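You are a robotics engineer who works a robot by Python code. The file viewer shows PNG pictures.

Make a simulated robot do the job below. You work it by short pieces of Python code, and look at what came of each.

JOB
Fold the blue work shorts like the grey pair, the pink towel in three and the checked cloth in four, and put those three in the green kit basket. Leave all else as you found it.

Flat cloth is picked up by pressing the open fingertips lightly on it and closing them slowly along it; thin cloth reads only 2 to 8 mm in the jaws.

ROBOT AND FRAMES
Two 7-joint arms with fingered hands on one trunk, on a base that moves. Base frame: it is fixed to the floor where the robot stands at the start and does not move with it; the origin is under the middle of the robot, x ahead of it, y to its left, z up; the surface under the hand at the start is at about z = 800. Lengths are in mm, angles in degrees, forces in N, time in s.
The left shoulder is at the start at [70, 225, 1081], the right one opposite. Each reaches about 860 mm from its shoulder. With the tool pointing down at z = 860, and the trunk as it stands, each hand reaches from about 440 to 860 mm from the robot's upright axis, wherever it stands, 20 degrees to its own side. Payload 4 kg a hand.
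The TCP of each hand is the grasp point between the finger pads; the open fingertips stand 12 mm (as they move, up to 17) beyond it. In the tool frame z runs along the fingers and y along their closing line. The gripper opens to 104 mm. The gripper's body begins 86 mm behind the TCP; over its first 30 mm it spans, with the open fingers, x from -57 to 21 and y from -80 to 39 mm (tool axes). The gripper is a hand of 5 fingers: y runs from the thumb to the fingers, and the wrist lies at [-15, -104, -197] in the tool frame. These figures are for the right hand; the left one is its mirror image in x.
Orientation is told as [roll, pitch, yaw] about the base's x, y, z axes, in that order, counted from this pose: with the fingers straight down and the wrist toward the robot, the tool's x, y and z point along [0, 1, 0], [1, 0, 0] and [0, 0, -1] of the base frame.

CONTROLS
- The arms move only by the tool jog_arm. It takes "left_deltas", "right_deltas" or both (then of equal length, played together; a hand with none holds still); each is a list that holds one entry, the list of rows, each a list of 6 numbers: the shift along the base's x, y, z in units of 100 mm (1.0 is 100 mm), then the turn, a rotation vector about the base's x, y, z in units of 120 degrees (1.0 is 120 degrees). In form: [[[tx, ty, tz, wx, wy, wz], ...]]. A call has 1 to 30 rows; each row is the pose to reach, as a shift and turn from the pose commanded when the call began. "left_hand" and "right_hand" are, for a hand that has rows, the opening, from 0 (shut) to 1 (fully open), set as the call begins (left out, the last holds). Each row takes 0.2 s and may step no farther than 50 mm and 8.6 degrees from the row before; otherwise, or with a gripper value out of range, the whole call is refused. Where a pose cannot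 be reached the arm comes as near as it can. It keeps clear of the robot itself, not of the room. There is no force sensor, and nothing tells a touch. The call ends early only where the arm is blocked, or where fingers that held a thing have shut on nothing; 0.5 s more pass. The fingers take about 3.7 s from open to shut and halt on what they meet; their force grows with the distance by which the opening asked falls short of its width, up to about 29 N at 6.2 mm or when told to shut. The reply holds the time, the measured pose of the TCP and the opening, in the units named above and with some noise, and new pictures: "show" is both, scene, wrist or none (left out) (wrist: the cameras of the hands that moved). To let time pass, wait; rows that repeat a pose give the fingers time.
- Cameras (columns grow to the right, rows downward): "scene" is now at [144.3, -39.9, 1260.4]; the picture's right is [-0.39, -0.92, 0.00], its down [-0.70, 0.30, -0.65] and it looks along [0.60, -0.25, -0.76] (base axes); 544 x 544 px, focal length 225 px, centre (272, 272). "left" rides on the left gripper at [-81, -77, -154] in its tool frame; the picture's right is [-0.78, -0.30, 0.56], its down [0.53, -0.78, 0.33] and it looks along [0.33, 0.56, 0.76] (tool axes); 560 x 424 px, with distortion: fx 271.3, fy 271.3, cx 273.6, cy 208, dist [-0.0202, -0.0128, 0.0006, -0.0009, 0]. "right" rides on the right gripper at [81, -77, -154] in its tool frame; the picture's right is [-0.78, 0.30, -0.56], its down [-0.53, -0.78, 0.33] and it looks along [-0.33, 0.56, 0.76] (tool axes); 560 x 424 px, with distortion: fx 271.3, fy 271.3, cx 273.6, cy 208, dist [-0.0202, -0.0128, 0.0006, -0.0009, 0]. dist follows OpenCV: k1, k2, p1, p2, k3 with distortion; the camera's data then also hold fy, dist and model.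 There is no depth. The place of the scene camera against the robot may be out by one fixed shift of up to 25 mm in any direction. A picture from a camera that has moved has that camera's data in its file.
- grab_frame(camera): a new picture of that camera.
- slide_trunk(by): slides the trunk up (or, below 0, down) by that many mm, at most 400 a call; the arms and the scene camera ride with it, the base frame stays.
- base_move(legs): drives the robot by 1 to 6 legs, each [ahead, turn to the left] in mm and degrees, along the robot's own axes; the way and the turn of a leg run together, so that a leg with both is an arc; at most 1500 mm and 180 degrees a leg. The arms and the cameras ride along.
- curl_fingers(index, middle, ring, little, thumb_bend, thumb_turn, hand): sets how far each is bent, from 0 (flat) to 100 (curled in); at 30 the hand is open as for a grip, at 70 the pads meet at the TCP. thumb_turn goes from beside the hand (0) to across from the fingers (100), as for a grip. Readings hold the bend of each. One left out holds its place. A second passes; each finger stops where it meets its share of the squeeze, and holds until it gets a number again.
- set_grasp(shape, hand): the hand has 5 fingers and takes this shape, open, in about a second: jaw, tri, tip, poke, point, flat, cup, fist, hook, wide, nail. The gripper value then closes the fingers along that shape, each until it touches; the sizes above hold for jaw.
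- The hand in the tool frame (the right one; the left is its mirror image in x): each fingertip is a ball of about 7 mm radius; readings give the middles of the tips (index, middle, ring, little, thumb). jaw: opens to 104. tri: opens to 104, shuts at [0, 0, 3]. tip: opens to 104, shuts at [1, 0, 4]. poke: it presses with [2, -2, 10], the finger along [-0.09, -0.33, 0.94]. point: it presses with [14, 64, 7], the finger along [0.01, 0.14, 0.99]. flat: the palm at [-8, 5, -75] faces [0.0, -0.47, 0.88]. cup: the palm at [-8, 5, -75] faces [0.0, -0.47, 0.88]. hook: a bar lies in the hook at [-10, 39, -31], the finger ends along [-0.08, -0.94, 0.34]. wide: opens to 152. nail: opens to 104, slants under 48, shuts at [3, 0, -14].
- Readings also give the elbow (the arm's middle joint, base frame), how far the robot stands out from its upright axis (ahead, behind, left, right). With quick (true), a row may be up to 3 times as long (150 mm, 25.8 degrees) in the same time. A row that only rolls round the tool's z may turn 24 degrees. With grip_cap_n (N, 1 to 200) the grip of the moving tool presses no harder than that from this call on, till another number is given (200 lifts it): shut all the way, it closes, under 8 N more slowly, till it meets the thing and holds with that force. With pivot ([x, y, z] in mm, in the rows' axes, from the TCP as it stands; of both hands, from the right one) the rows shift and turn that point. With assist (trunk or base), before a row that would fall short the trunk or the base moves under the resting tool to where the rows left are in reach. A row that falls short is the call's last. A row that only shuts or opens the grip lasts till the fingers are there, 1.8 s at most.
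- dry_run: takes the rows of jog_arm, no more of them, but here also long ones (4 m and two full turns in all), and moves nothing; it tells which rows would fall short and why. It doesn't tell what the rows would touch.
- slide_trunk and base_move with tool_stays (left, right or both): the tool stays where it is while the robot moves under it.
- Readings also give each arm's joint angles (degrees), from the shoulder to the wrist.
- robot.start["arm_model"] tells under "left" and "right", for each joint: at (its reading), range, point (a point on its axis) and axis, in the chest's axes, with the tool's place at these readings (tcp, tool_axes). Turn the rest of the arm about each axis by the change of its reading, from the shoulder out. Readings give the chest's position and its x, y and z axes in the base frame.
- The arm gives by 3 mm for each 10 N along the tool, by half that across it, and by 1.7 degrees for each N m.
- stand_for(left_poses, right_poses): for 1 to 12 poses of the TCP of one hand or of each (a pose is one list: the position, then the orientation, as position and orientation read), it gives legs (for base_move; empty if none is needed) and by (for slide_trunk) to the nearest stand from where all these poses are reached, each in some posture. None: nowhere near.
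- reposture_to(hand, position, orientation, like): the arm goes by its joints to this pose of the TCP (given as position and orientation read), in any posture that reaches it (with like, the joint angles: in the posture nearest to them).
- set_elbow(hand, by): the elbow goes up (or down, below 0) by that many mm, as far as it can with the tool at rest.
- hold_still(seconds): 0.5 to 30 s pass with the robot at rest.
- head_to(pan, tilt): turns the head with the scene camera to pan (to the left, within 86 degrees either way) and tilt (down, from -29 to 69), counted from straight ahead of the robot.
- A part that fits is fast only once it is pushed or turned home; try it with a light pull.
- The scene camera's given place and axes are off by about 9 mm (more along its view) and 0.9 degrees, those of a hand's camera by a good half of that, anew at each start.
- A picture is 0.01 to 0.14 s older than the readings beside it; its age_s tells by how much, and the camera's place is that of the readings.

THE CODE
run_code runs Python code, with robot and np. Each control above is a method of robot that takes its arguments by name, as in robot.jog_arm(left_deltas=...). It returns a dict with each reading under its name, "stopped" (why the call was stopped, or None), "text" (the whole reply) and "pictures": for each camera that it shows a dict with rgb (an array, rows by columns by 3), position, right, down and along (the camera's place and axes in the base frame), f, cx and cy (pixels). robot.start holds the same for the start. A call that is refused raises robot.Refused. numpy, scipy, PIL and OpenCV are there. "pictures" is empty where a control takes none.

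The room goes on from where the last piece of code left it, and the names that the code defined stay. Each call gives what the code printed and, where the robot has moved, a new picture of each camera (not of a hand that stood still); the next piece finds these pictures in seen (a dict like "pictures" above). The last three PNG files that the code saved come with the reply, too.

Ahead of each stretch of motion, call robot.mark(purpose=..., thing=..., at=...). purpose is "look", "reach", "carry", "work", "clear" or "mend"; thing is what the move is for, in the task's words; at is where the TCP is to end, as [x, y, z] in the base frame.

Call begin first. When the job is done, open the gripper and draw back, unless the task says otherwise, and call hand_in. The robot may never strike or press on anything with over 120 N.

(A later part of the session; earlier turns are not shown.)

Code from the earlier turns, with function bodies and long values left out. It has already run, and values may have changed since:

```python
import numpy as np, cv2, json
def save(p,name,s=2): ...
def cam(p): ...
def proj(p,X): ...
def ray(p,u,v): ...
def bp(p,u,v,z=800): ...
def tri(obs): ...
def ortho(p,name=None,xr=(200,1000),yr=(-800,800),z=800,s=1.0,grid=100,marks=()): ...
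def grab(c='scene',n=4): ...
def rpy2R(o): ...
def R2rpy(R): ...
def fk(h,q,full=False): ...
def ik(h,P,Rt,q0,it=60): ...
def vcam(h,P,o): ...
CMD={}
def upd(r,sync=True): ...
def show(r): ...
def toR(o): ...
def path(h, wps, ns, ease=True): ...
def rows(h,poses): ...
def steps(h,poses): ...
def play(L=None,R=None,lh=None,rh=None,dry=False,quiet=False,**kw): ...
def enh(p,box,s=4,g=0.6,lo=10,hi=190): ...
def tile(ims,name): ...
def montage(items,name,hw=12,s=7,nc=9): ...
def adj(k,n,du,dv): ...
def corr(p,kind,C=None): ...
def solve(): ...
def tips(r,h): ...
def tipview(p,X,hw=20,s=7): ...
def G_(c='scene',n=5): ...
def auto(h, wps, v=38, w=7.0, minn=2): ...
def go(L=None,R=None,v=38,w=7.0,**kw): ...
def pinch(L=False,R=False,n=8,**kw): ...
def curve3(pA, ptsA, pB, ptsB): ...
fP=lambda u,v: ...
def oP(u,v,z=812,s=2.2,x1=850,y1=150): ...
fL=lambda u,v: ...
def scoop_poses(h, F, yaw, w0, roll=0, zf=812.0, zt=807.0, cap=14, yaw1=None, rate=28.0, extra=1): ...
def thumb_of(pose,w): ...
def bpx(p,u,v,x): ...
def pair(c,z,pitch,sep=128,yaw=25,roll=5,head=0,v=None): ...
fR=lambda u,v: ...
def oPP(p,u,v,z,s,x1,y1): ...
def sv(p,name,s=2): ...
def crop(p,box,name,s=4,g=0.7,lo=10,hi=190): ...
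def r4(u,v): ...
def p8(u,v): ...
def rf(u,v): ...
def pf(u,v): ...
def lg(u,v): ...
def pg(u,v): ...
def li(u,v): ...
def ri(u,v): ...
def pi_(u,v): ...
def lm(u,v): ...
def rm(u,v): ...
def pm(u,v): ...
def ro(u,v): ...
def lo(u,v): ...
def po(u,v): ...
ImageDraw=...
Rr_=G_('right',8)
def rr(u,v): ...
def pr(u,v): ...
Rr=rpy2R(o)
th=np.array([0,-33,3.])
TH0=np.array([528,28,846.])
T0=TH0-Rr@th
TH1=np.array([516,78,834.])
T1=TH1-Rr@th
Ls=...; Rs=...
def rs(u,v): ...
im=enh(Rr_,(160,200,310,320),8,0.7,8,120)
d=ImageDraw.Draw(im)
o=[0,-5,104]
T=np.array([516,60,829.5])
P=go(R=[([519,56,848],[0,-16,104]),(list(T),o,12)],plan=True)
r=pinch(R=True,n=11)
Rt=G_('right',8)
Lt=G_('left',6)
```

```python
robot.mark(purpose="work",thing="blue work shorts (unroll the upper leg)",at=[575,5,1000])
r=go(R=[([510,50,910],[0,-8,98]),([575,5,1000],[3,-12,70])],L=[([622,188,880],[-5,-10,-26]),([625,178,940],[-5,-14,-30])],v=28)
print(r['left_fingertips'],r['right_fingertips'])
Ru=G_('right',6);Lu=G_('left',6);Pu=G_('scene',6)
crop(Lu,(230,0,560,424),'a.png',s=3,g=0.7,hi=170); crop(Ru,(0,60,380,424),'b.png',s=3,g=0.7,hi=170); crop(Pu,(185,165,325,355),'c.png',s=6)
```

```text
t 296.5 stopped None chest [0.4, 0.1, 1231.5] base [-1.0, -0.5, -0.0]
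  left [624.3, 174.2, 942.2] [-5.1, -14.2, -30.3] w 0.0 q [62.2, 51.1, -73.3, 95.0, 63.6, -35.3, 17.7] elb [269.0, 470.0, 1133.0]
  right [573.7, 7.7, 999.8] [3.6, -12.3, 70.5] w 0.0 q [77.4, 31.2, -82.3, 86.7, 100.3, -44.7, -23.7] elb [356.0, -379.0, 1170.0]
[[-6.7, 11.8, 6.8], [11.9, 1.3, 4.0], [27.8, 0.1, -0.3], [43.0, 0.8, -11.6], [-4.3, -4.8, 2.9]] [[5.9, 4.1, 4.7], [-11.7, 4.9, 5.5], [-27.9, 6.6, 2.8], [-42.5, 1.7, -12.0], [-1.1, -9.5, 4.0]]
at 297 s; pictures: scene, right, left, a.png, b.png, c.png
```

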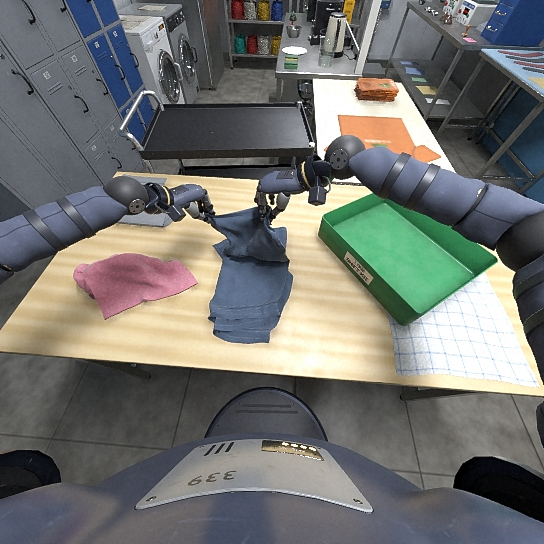

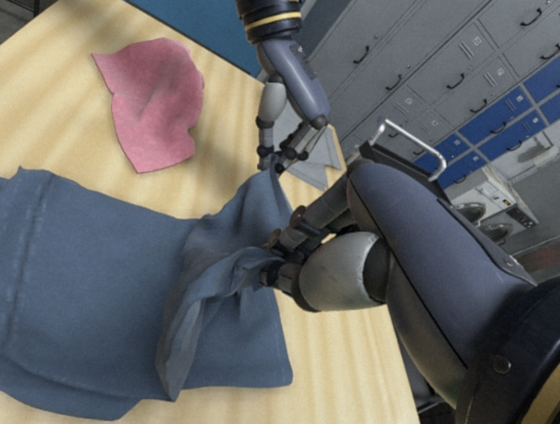

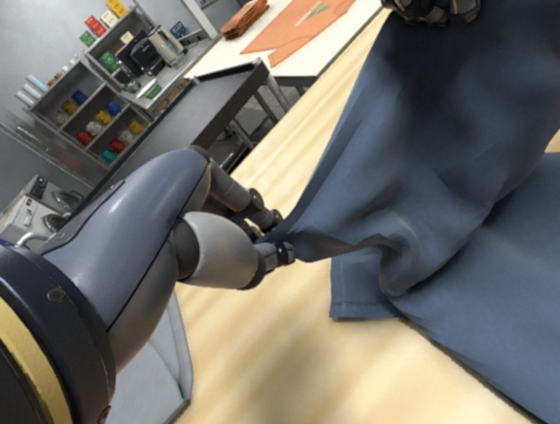

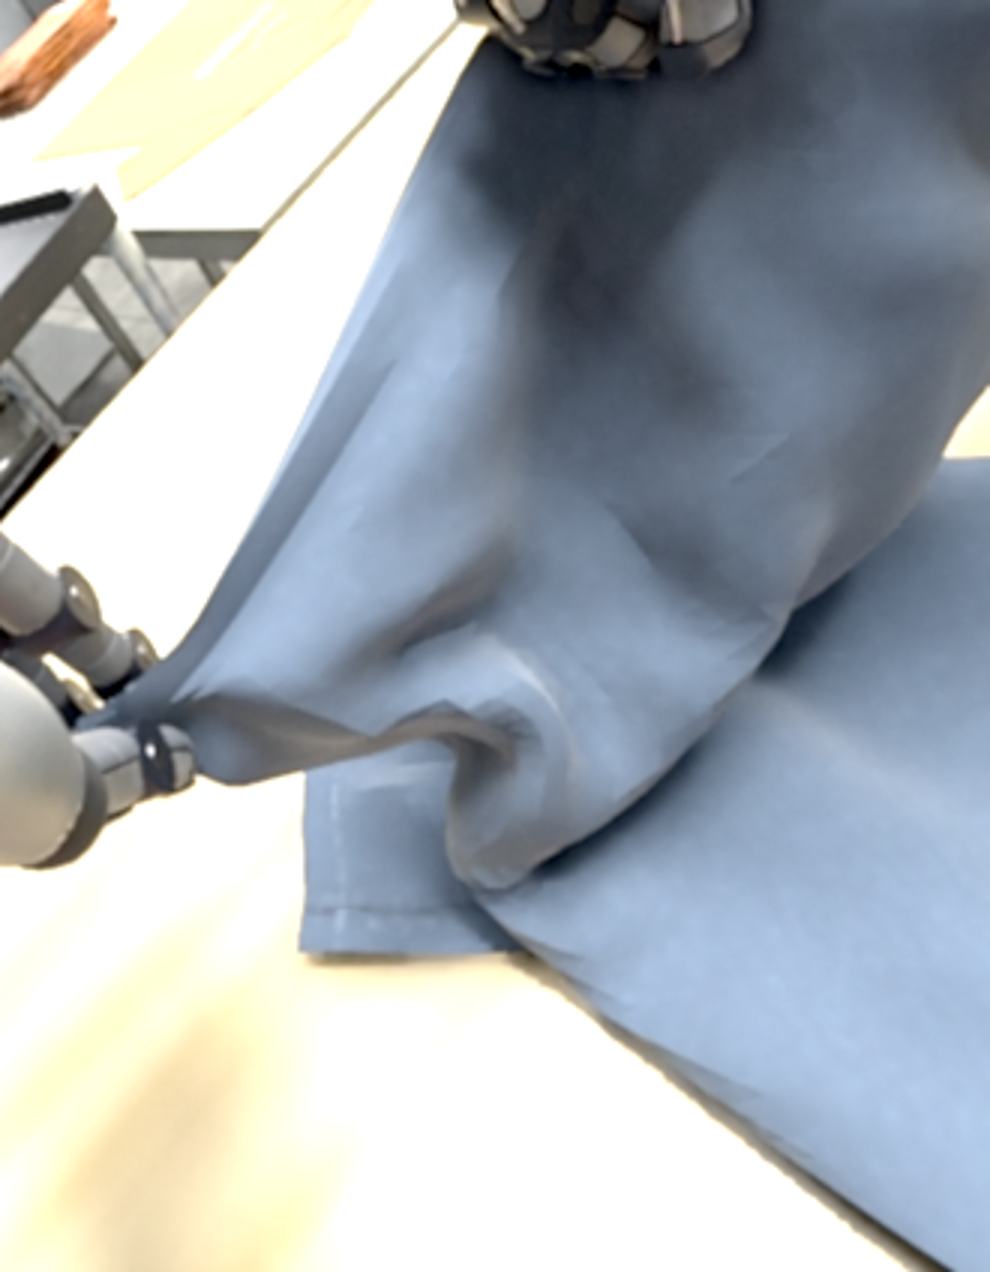

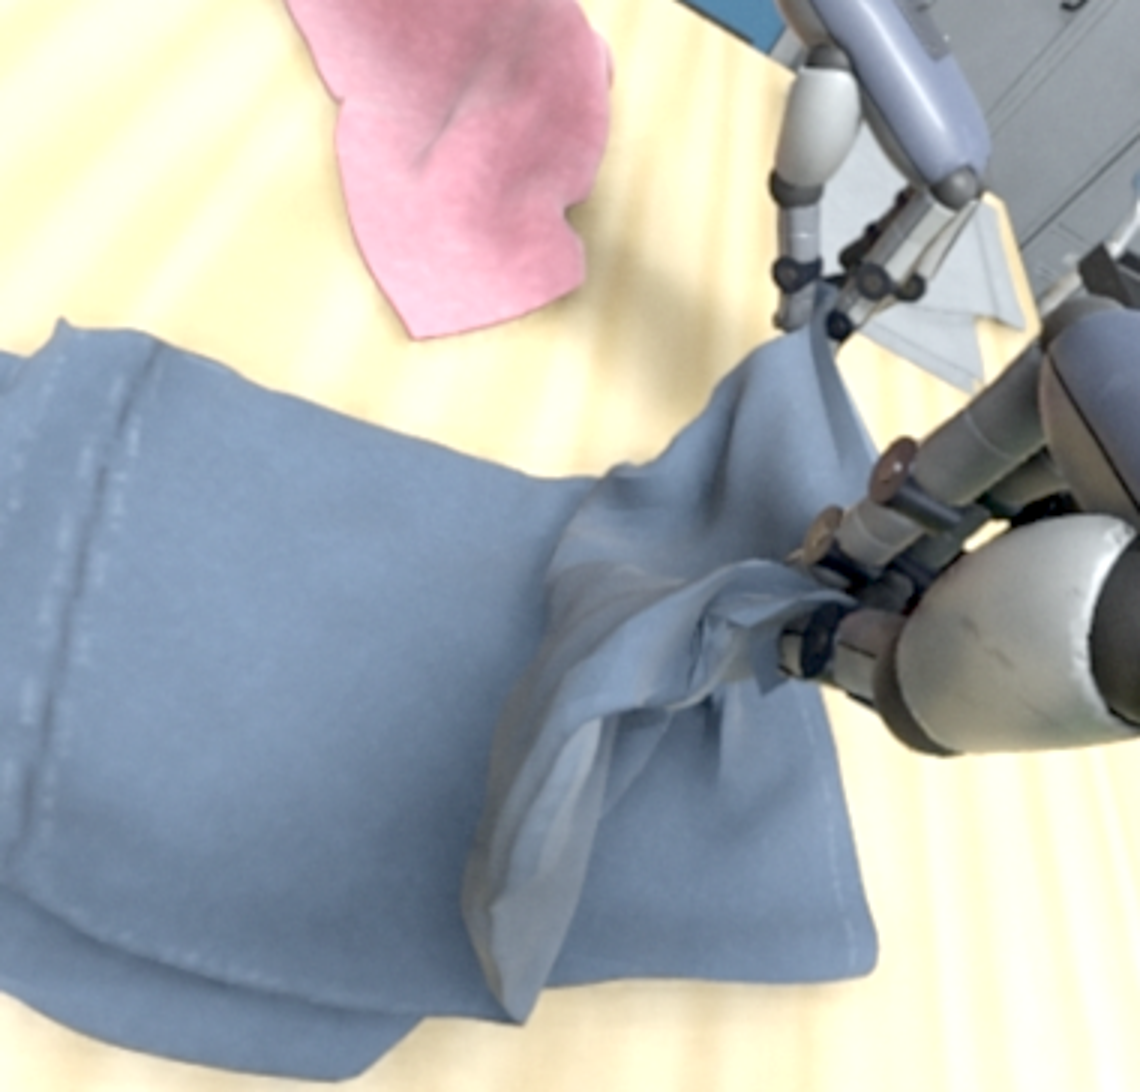

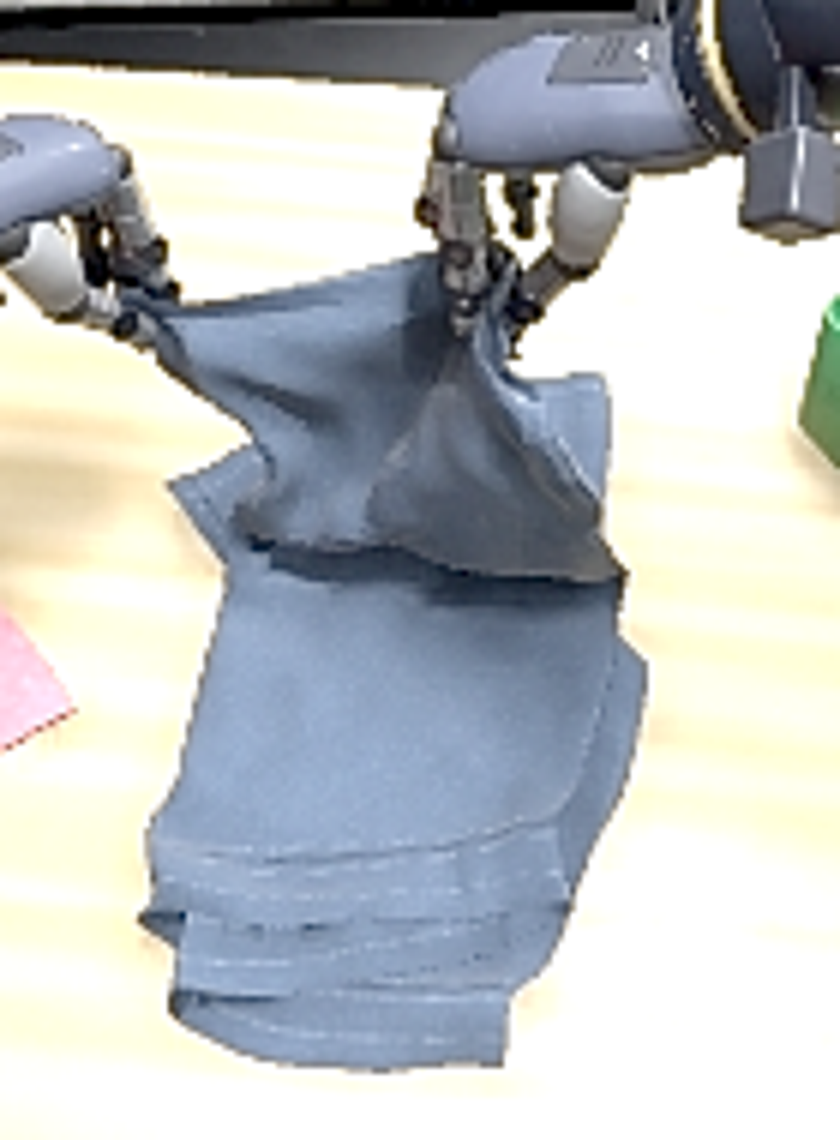

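```python
P=go(R=[([665,-2,960],[3,-18,55]),([728,-8,875],[3,-22,42]),([733,-8,826],[3,-22,40],20)],L=[([675,168,920],[-5,-16,-30]),([712,166,865],[-5,-18,-30]),([716,166,824],[-5,-18,-30],20)],v=30,plan=True)
r=play(L=P['left'],R=P['right'],dry=True)
if 'every row is in reach' in r['text']:
    robot.mark(purpose="work",thing="blue work shorts (lay leg on leg)",at=[733,-8,826])
    r=play(L=P['left'],R=P['right'])
    Rv=G_('right',5);Lv=G_('left',5);Pv=G_('scene',5)
    crop(Lv,(230,0,560,424),'a.png',s=2.5,g=0.7,hi=170); crop(Rv,(0,60,380,424),'b.png',s=2.5,g=0.7,hi=170); crop(Pv,(185,165,325,355),'c.png',s=6)
```

```text
L steps [19.6  0.5]
R steps [32.3  4.4]
every row is in reach
left fingertips at the last pose, as now bent (base frame): [[723.0, 153.0, 822.0], [723.0, 175.0, 820.0], [730.0, 190.0, 822.0], [736.0, 205.0, 833.0], [710.0, 164.0, 820.0]]
right fingertips at the last pose, as now bent (base frame): [[733.0, 0.0, 823.0], [746.0, -13.0, 823.0], [756.0, -23.0, 825.0], [760.0, -43.0, 836.0], [728.0, -13.0, 819.0]]
t 299.3 stopped None chest [0.0, 0.3, 1231.5] base [-1.0, -0.5, -0.0]
  left [716.6, 159.1, 826.6] [-5.2, -18.2, -30.4] w 0.0 q [55.6, 30.0, -70.5, 56.0, 90.1, -21.6, -24.2] elb [317.0, 374.0, 1070.0]
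  right [728.8, 1.4, 829.6] [3.8, -22.3, 40.7] w 0.0 q [58.5, 10.2, -72.1, 41.0, 99.9, -19.6, -40.7] elb [353.0, -264.0, 1065.0]
at 299 s; pictures: scene, right, left, a.png, b.png, c.png
```

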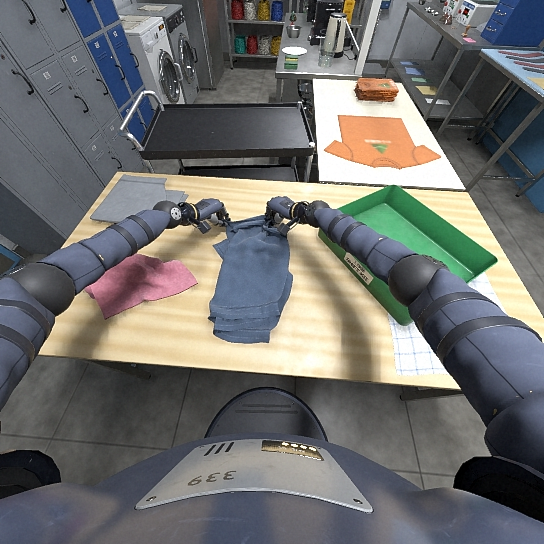

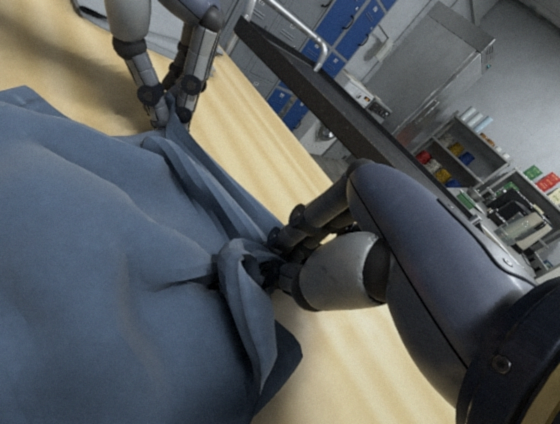

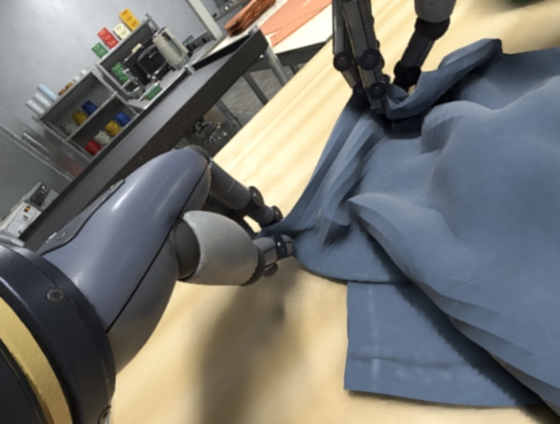

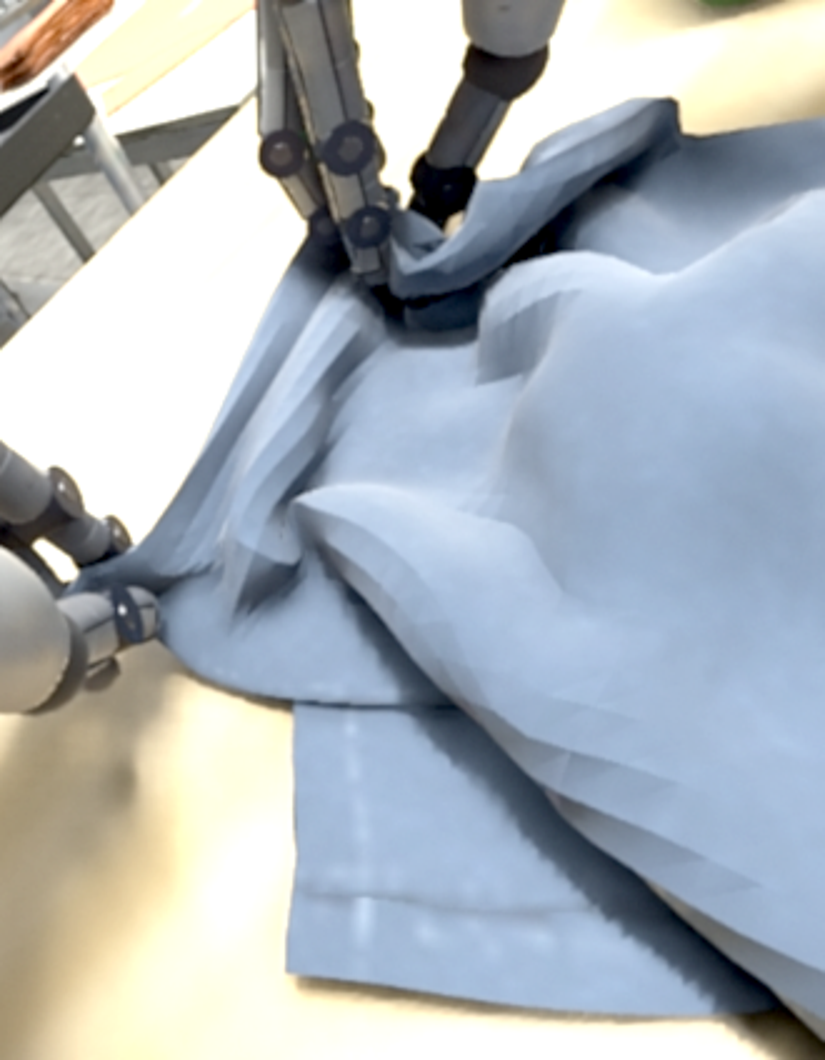

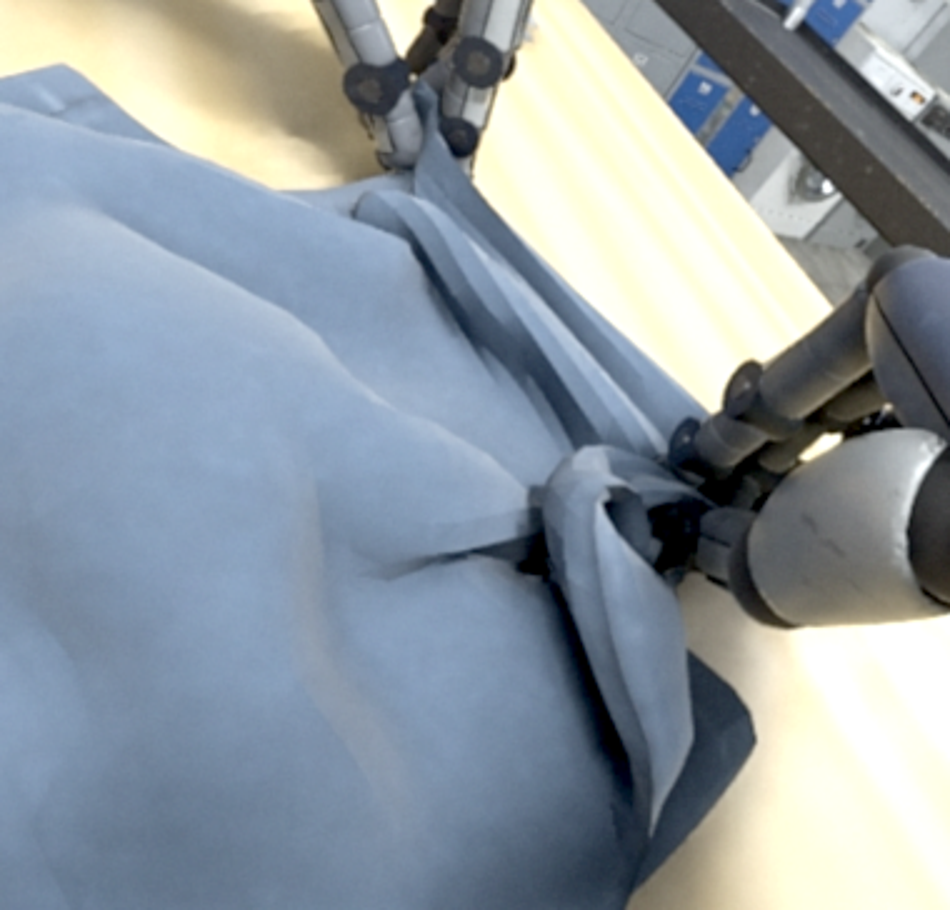

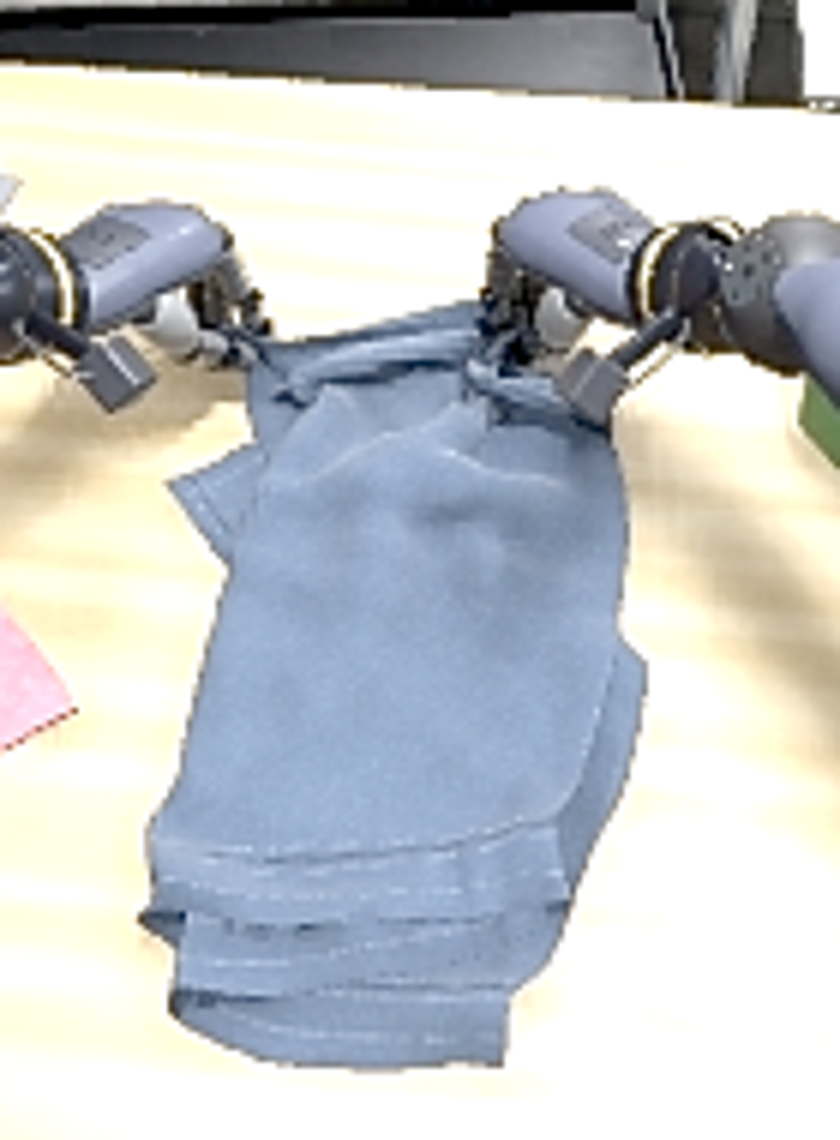

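```python
robot.mark(purpose="clear",thing="blue work shorts (upper hem)",at=[700,70,900])
Lr_=(np.array([716,158,827.]),CMD['left'][1]); Rr2=(np.array([731,0,829.]),CMD['right'][1])
Ls_=[Lr_]*3+[(np.array([718,158+2*k,828.+k]),CMD['left'][1]) for k in range(1,5)]
Rs_=[Rr2]*3+[(np.array([733,-3.*k,829.+k]),CMD['right'][1]) for k in range(1,5)]
r=play(L=Ls_,R=Rs_,lh=0.6,rh=0.6,quiet=True)
robot.mark(purpose="reach",thing="blue work shorts (waist)",at=[400,-40,890])
r=go(L=[([705,175,885],[-5,-16,-30],25),([540,200,930],[-5,-8,-32]),([385,205,900],[-3,-3,-36])],R=[([722,-22,888],[3,-20,40],25),([560,-45,930],[3,-10,34]),([400,-40,890],[3,-3,30])])
Rw=G_('right',6);Lw=G_('left',6);Pw=G_('scene',8)
crop(Lw,(200,0,560,424),'a.png',s=2.8,g=0.7,hi=170); crop(Rw,(0,0,380,424),'b.png',s=2.8,g=0.7,hi=170); ortho(Pw,'c.png',(250,830),(-200,300),810,2.0,50)
```

```text
t 304.2 stopped None chest [0.1, -0.0, 1231.5] base [-1.0, -0.5, -0.0]
  left [384.3, 205.3, 900.5] [-2.8, -2.9, -36.1] w 62.3 q [49.4, 77.3, -79.2, 134.9, 42.3, -39.8, 36.5] elb [142.0, 543.0, 1175.0]
  right [399.8, -40.2, 890.6] [2.9, -3.0, 29.9] w 62.3 q [58.3, 41.5, -90.1, 130.5, 23.4, -68.3, 67.3] elb [292.0, -429.0, 1095.0]
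at 304 s; pictures: scene, right, left, a.png, b.png, c.png
```

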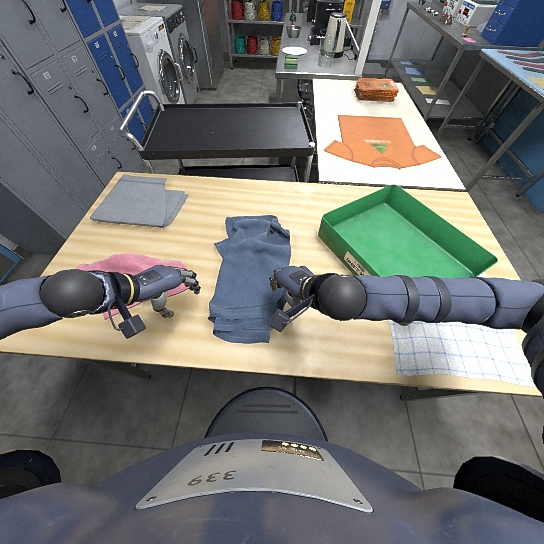

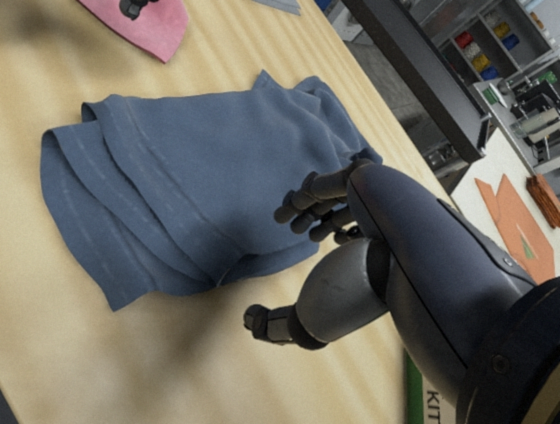

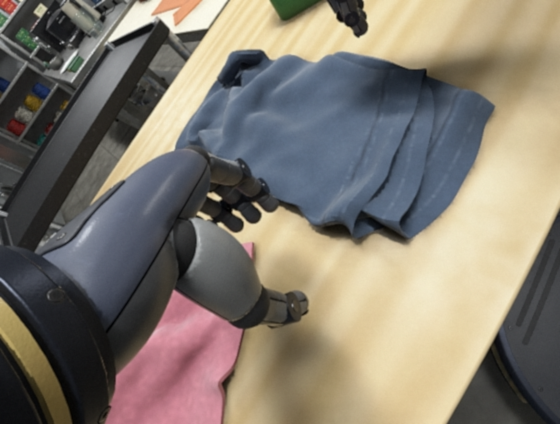

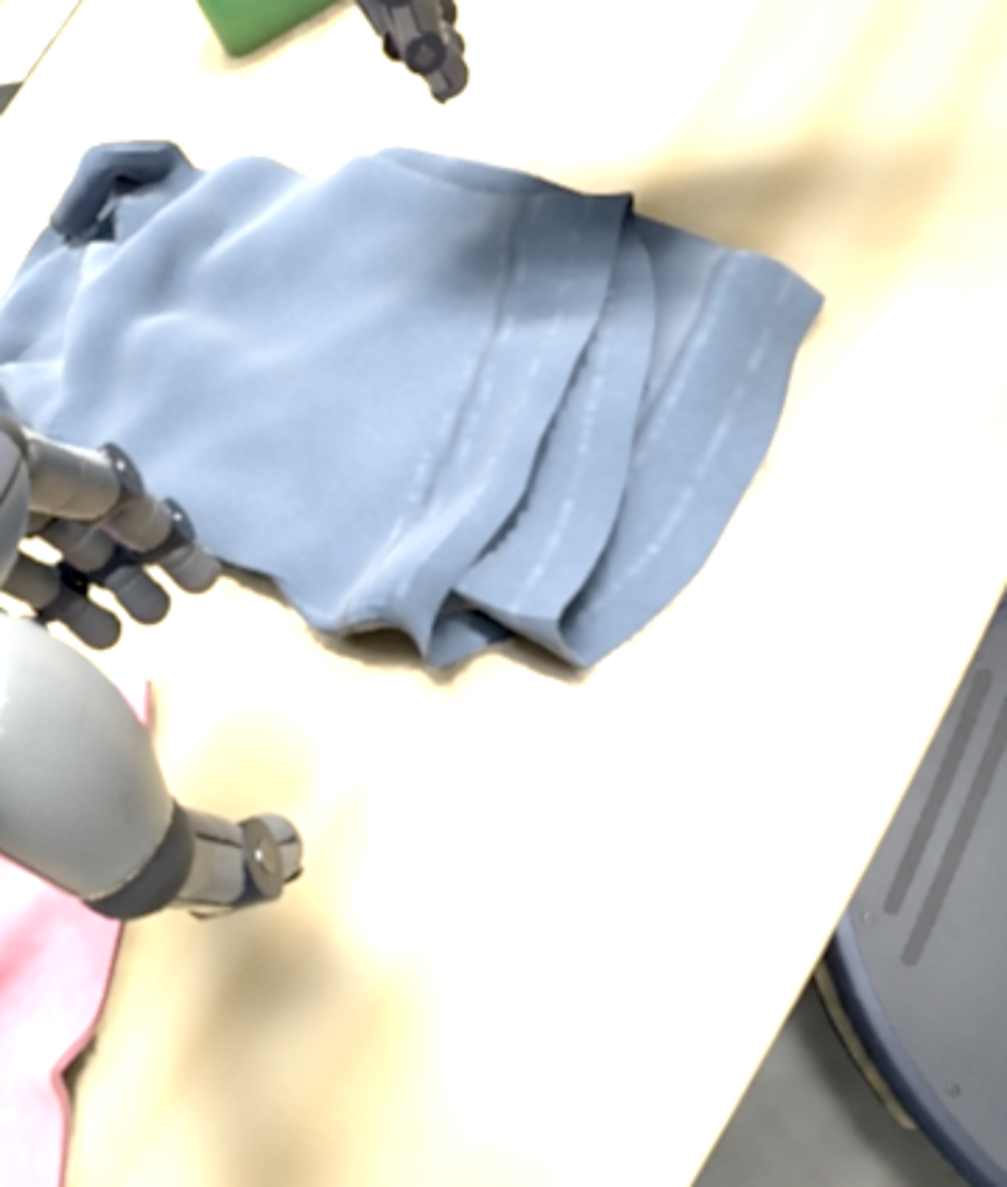

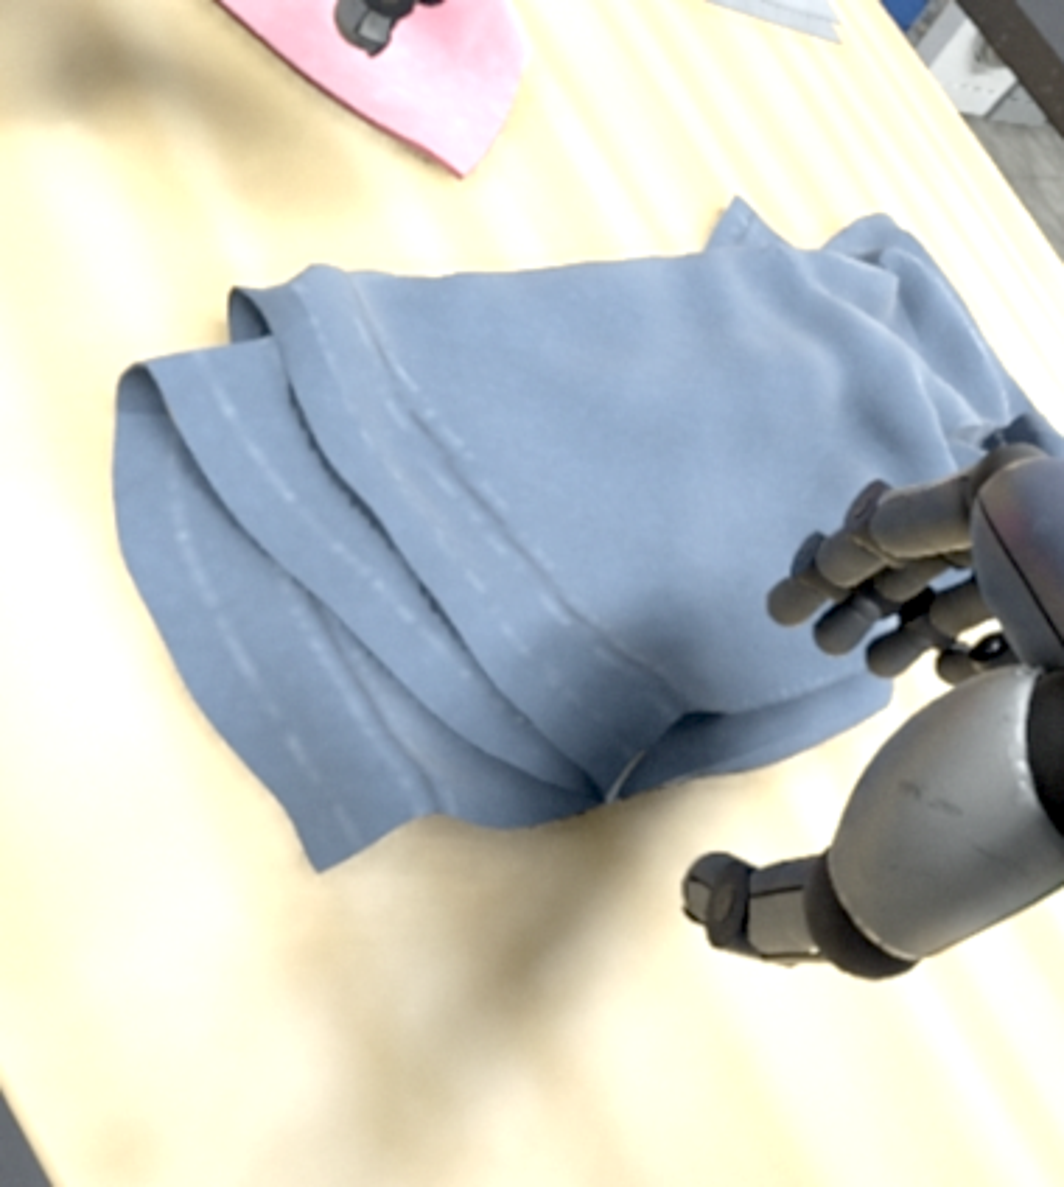

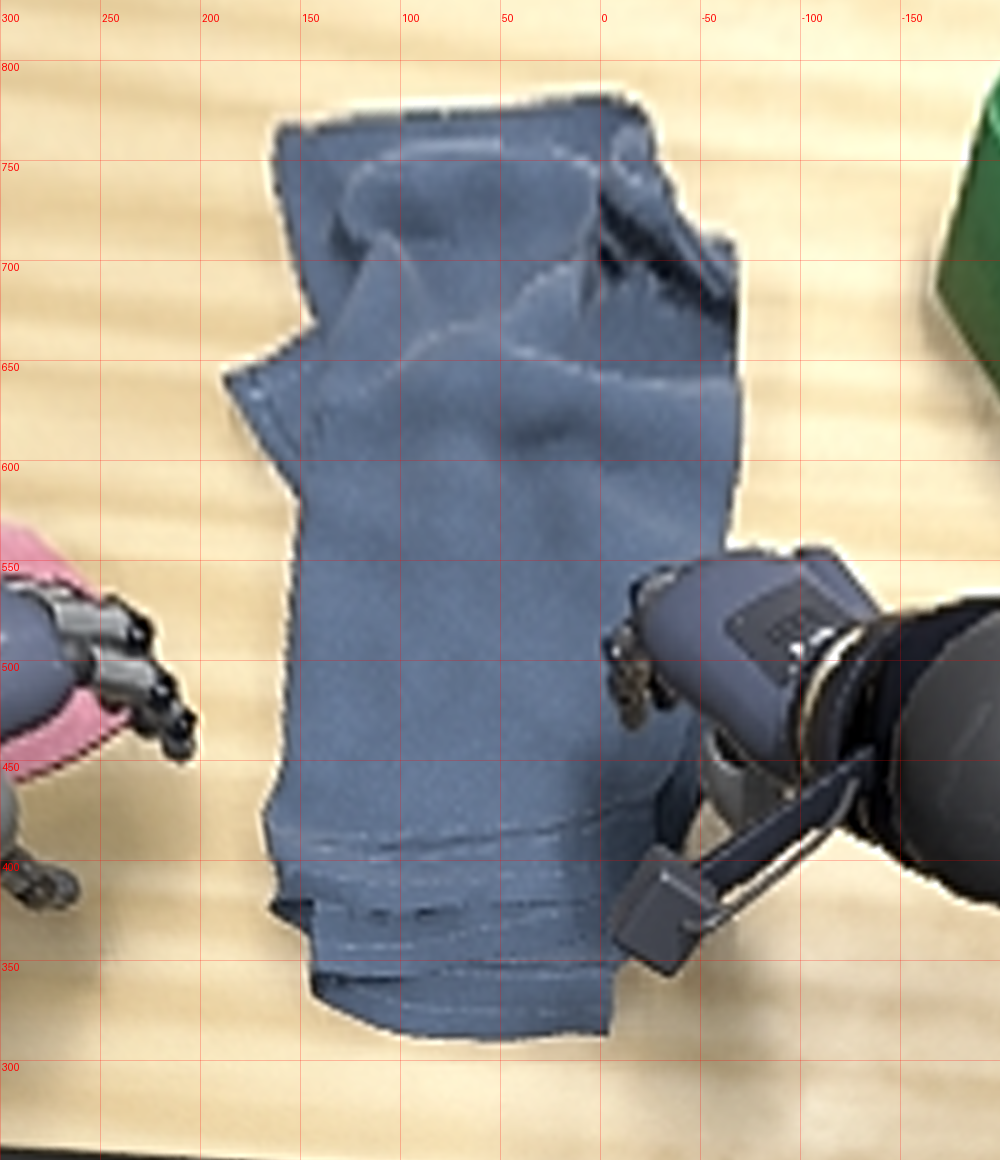

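```python
ortho(Rw,'a.png',(270,530),(-80,200),808,4.0,20)
def rw(u,v): return (Rw,u/2.8-0.32,v/2.8-0.32)
def lw(u,v): return (Lw,200+u/2.8-0.32,v/2.8-0.32)
for n,l in [('upper corner',[rw(607,803),lw(632,195)]),('lower corner',[rw(320,870),lw(823,297)]),('band low',[rw(690,712),lw(515,195)]),('outer fold',[rw(235,290),lw(432,662)]),('inner fold',[rw(135,365),lw(570,650)])]:
    print(n,tri(l))
crop(Pw,(215,205,300,255),'b.png',s=12,g=0.8,lo=20,hi=170)
```

```text
upper corner (array([385.94062505, -36.17764542, 815.40248755]), [array([ 1.1, -0.9]), array([1.1, 0.3])])
lower corner (array([314.69599874,  -5.03753739, 804.55932595]), [array([ 1. , -0.7]), array([1. , 0.1])])
band low (array([426.04134239, -28.29634237, 822.99075675]), [array([ 2.2, -1.8]), array([2.3, 0.8])])
outer fold (array([372.83271416, 160.31261714, 819.94868617]), [array([-1.2,  0.6]), array([-1.1, -0.5])])
inner fold (array([336.4439813 , 140.57645058, 820.77932208]), [array([-2.4,  1. ]), array([-2.2, -0.8])])
at 304 s; pictures: a.png, b.png
```

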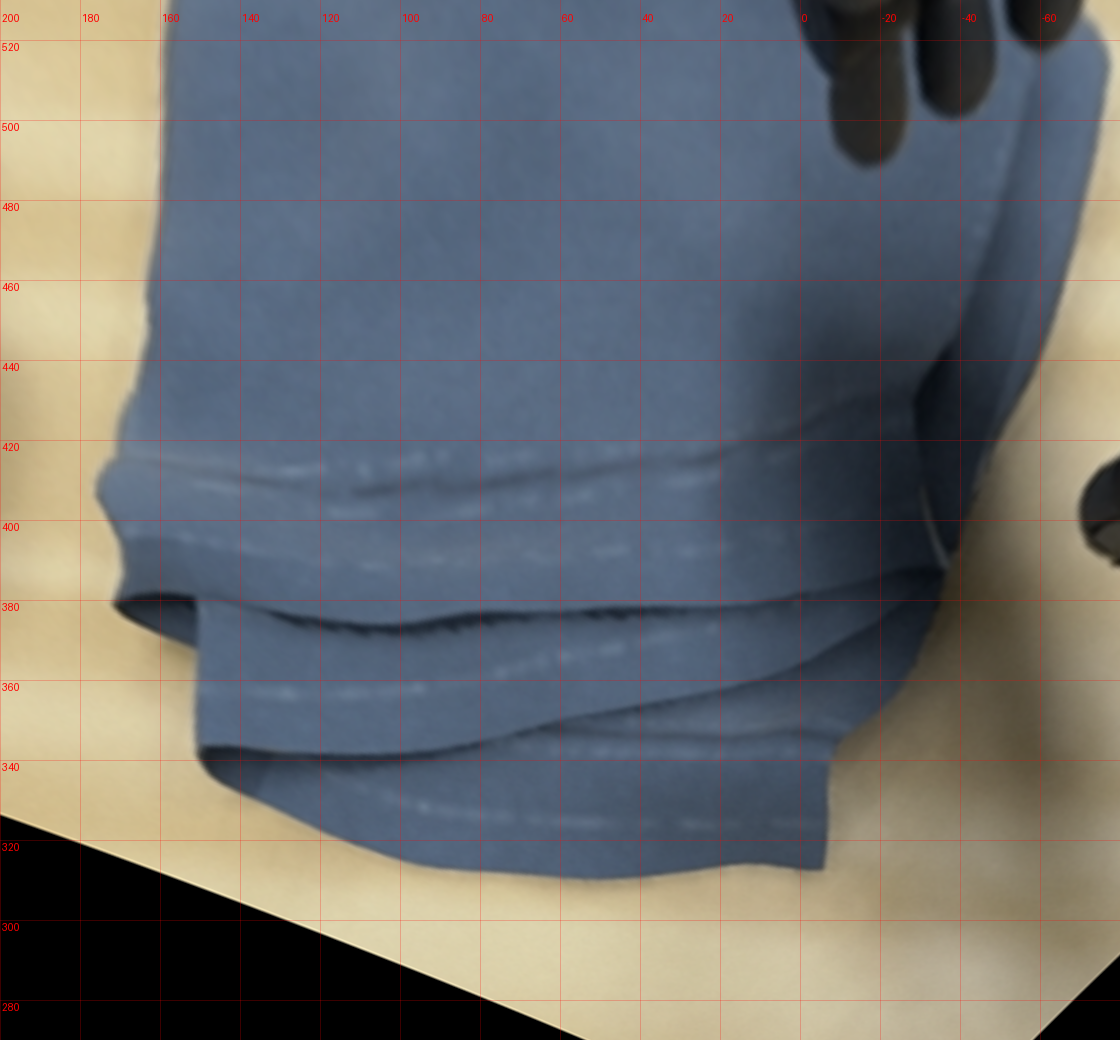

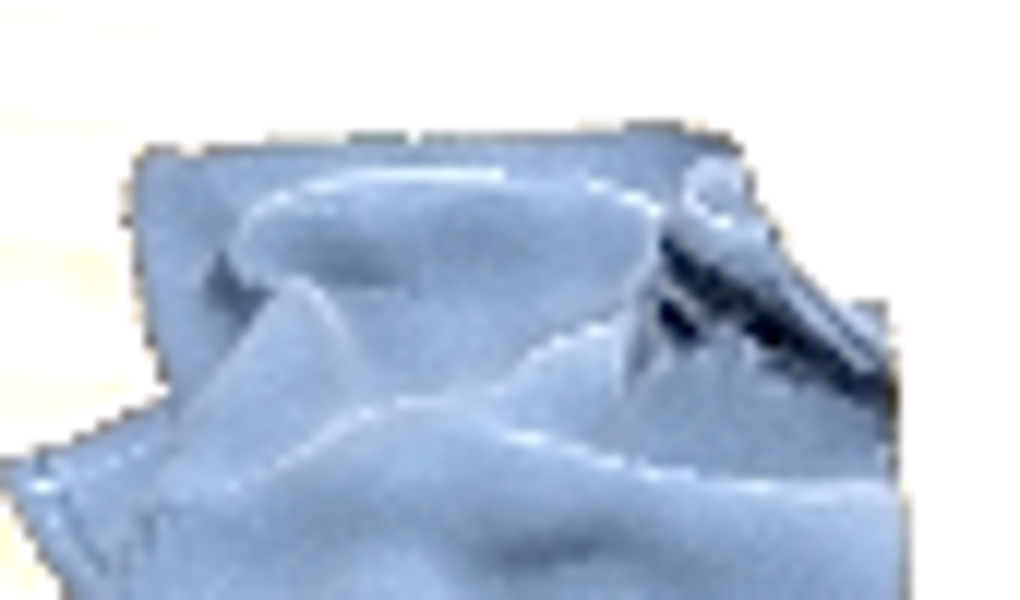

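```python
robot.mark(purpose="reach",thing="blue work shorts (upper waist corner)",at=[431,-3,817])
r=go(R=[([428,-8,850],[2,0,12]),([431,-3,817.3],[2,0,8],14)],rh=0.62,quiet=True)
r=pinch(R=True,n=11)
Rx=G_('right',6)
crop(Rx,(60,120,380,400),'a.png',s=3.5,g=0.7,lo=10,hi=150)
```

```text
t 310.4 stopped None chest [-0.2, 0.1, 1231.1] base [-1.0, -0.5, -0.0]
  left [384.4, 205.4, 900.5] [-2.8, -2.8, -36.1] w 62.3 q [49.5, 77.2, -79.2, 134.8, 42.6, -39.9, 36.3] elb [142.0, 542.0, 1174.0]
  right [431.1, -3.1, 818.5] [2.0, 0.2, 8.0] w 0.0 q [51.1, 25.4, -90.7, 113.1, 14.4, -81.2, 84.8] elb [309.0, -348.0, 1039.0]
right [[5.8, 2.2, 3.7], [-12.9, 3.0, 4.6], [-28.3, 0.3, 0.9], [-42.7, 2.2, -12.3], [-1.0, -9.3, 2.2]]
at 310 s; pictures: scene, right, a.png
```

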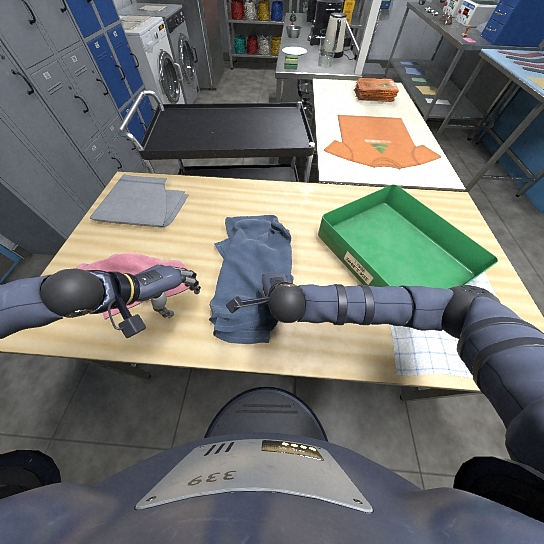

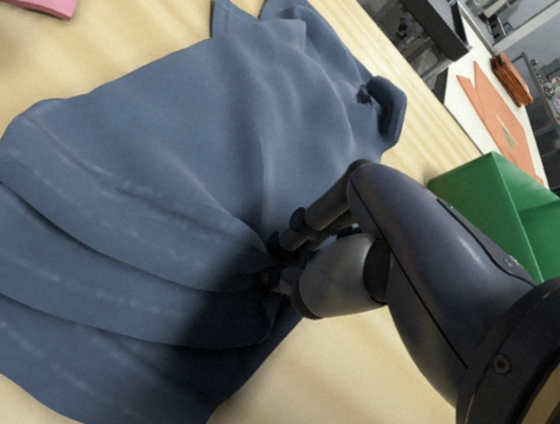

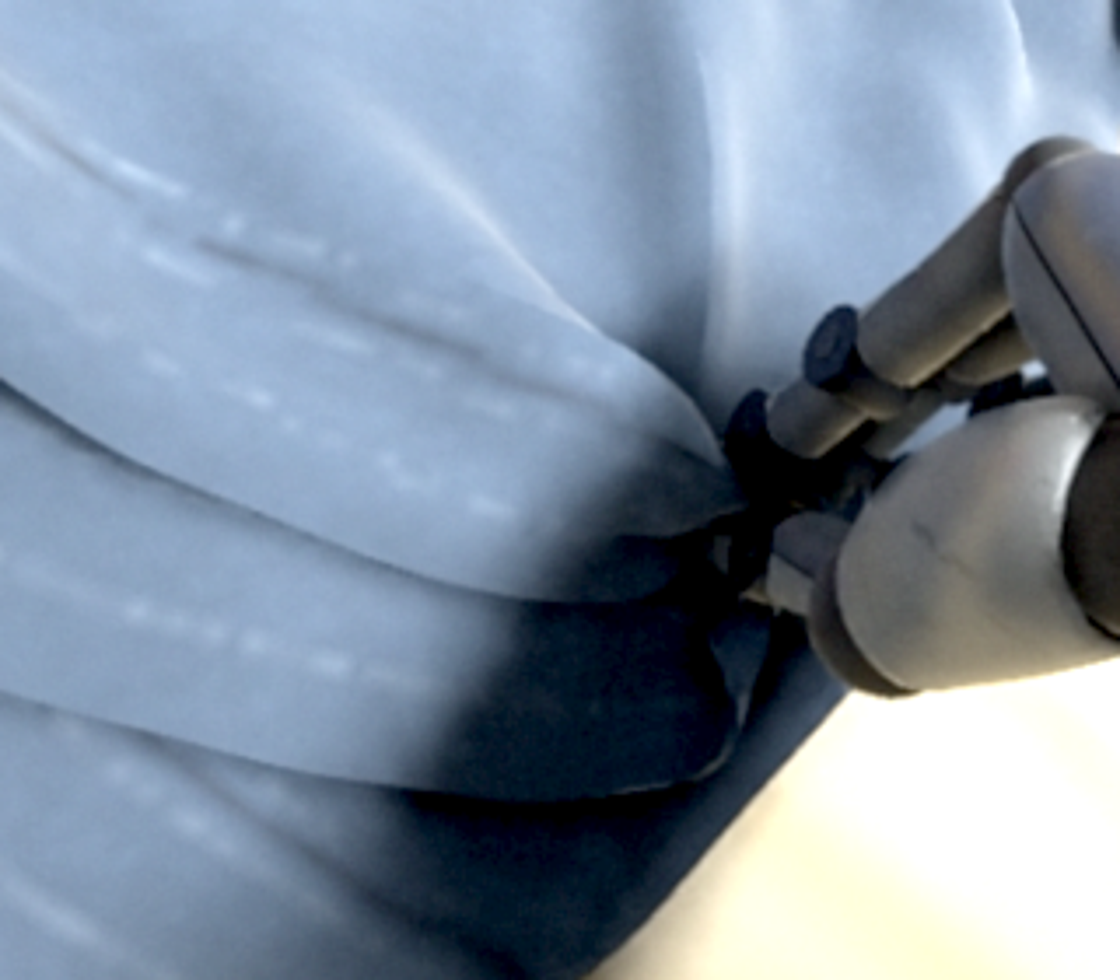

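```python
robot.mark(purpose="work",thing="blue work shorts (waist corner on waist corner)",at=[358,16,819])
r=go(R=[([415,0,855],[2,-5,8],20),([348,18,852],[2,-5,8],25),([358,16,819],[2,0,8],14)])
print(r['right_fingertips'])
Rx=G_('right',6);Lx=G_('left',6)
crop(Rx,(0,100,380,424),'a.png',s=3,g=0.7,lo=10,hi=150); crop(Lx,(300,20,560,280),'b.png',s=4,g=0.7,lo=10,hi=170)
```

```text
t 312.4 stopped None chest [0.0, 0.1, 1230.7] base [-1.0, -0.5, -0.0]
  left [384.5, 205.3, 900.6] [-2.8, -2.8, -36.1] w 62.3 q [49.5, 77.3, -79.2, 134.9, 42.7, -40.0, 36.2] elb [142.0, 543.0, 1174.0]
  right [357.6, 15.5, 819.6] [2.0, 0.2, 8.0] w 0.0 q [46.2, 21.8, -94.7, 120.9, 7.5, -92.0, 90.3] elb [295.0, -329.0, 1012.0]
[[5.8, 2.2, 3.7], [-12.9, 3.0, 4.6], [-28.3, 0.3, 0.9], [-42.7, 2.2, -12.3], [-1.8, -8.1, 2.6]]
at 312 s; pictures: scene, right, a.png, b.png
```

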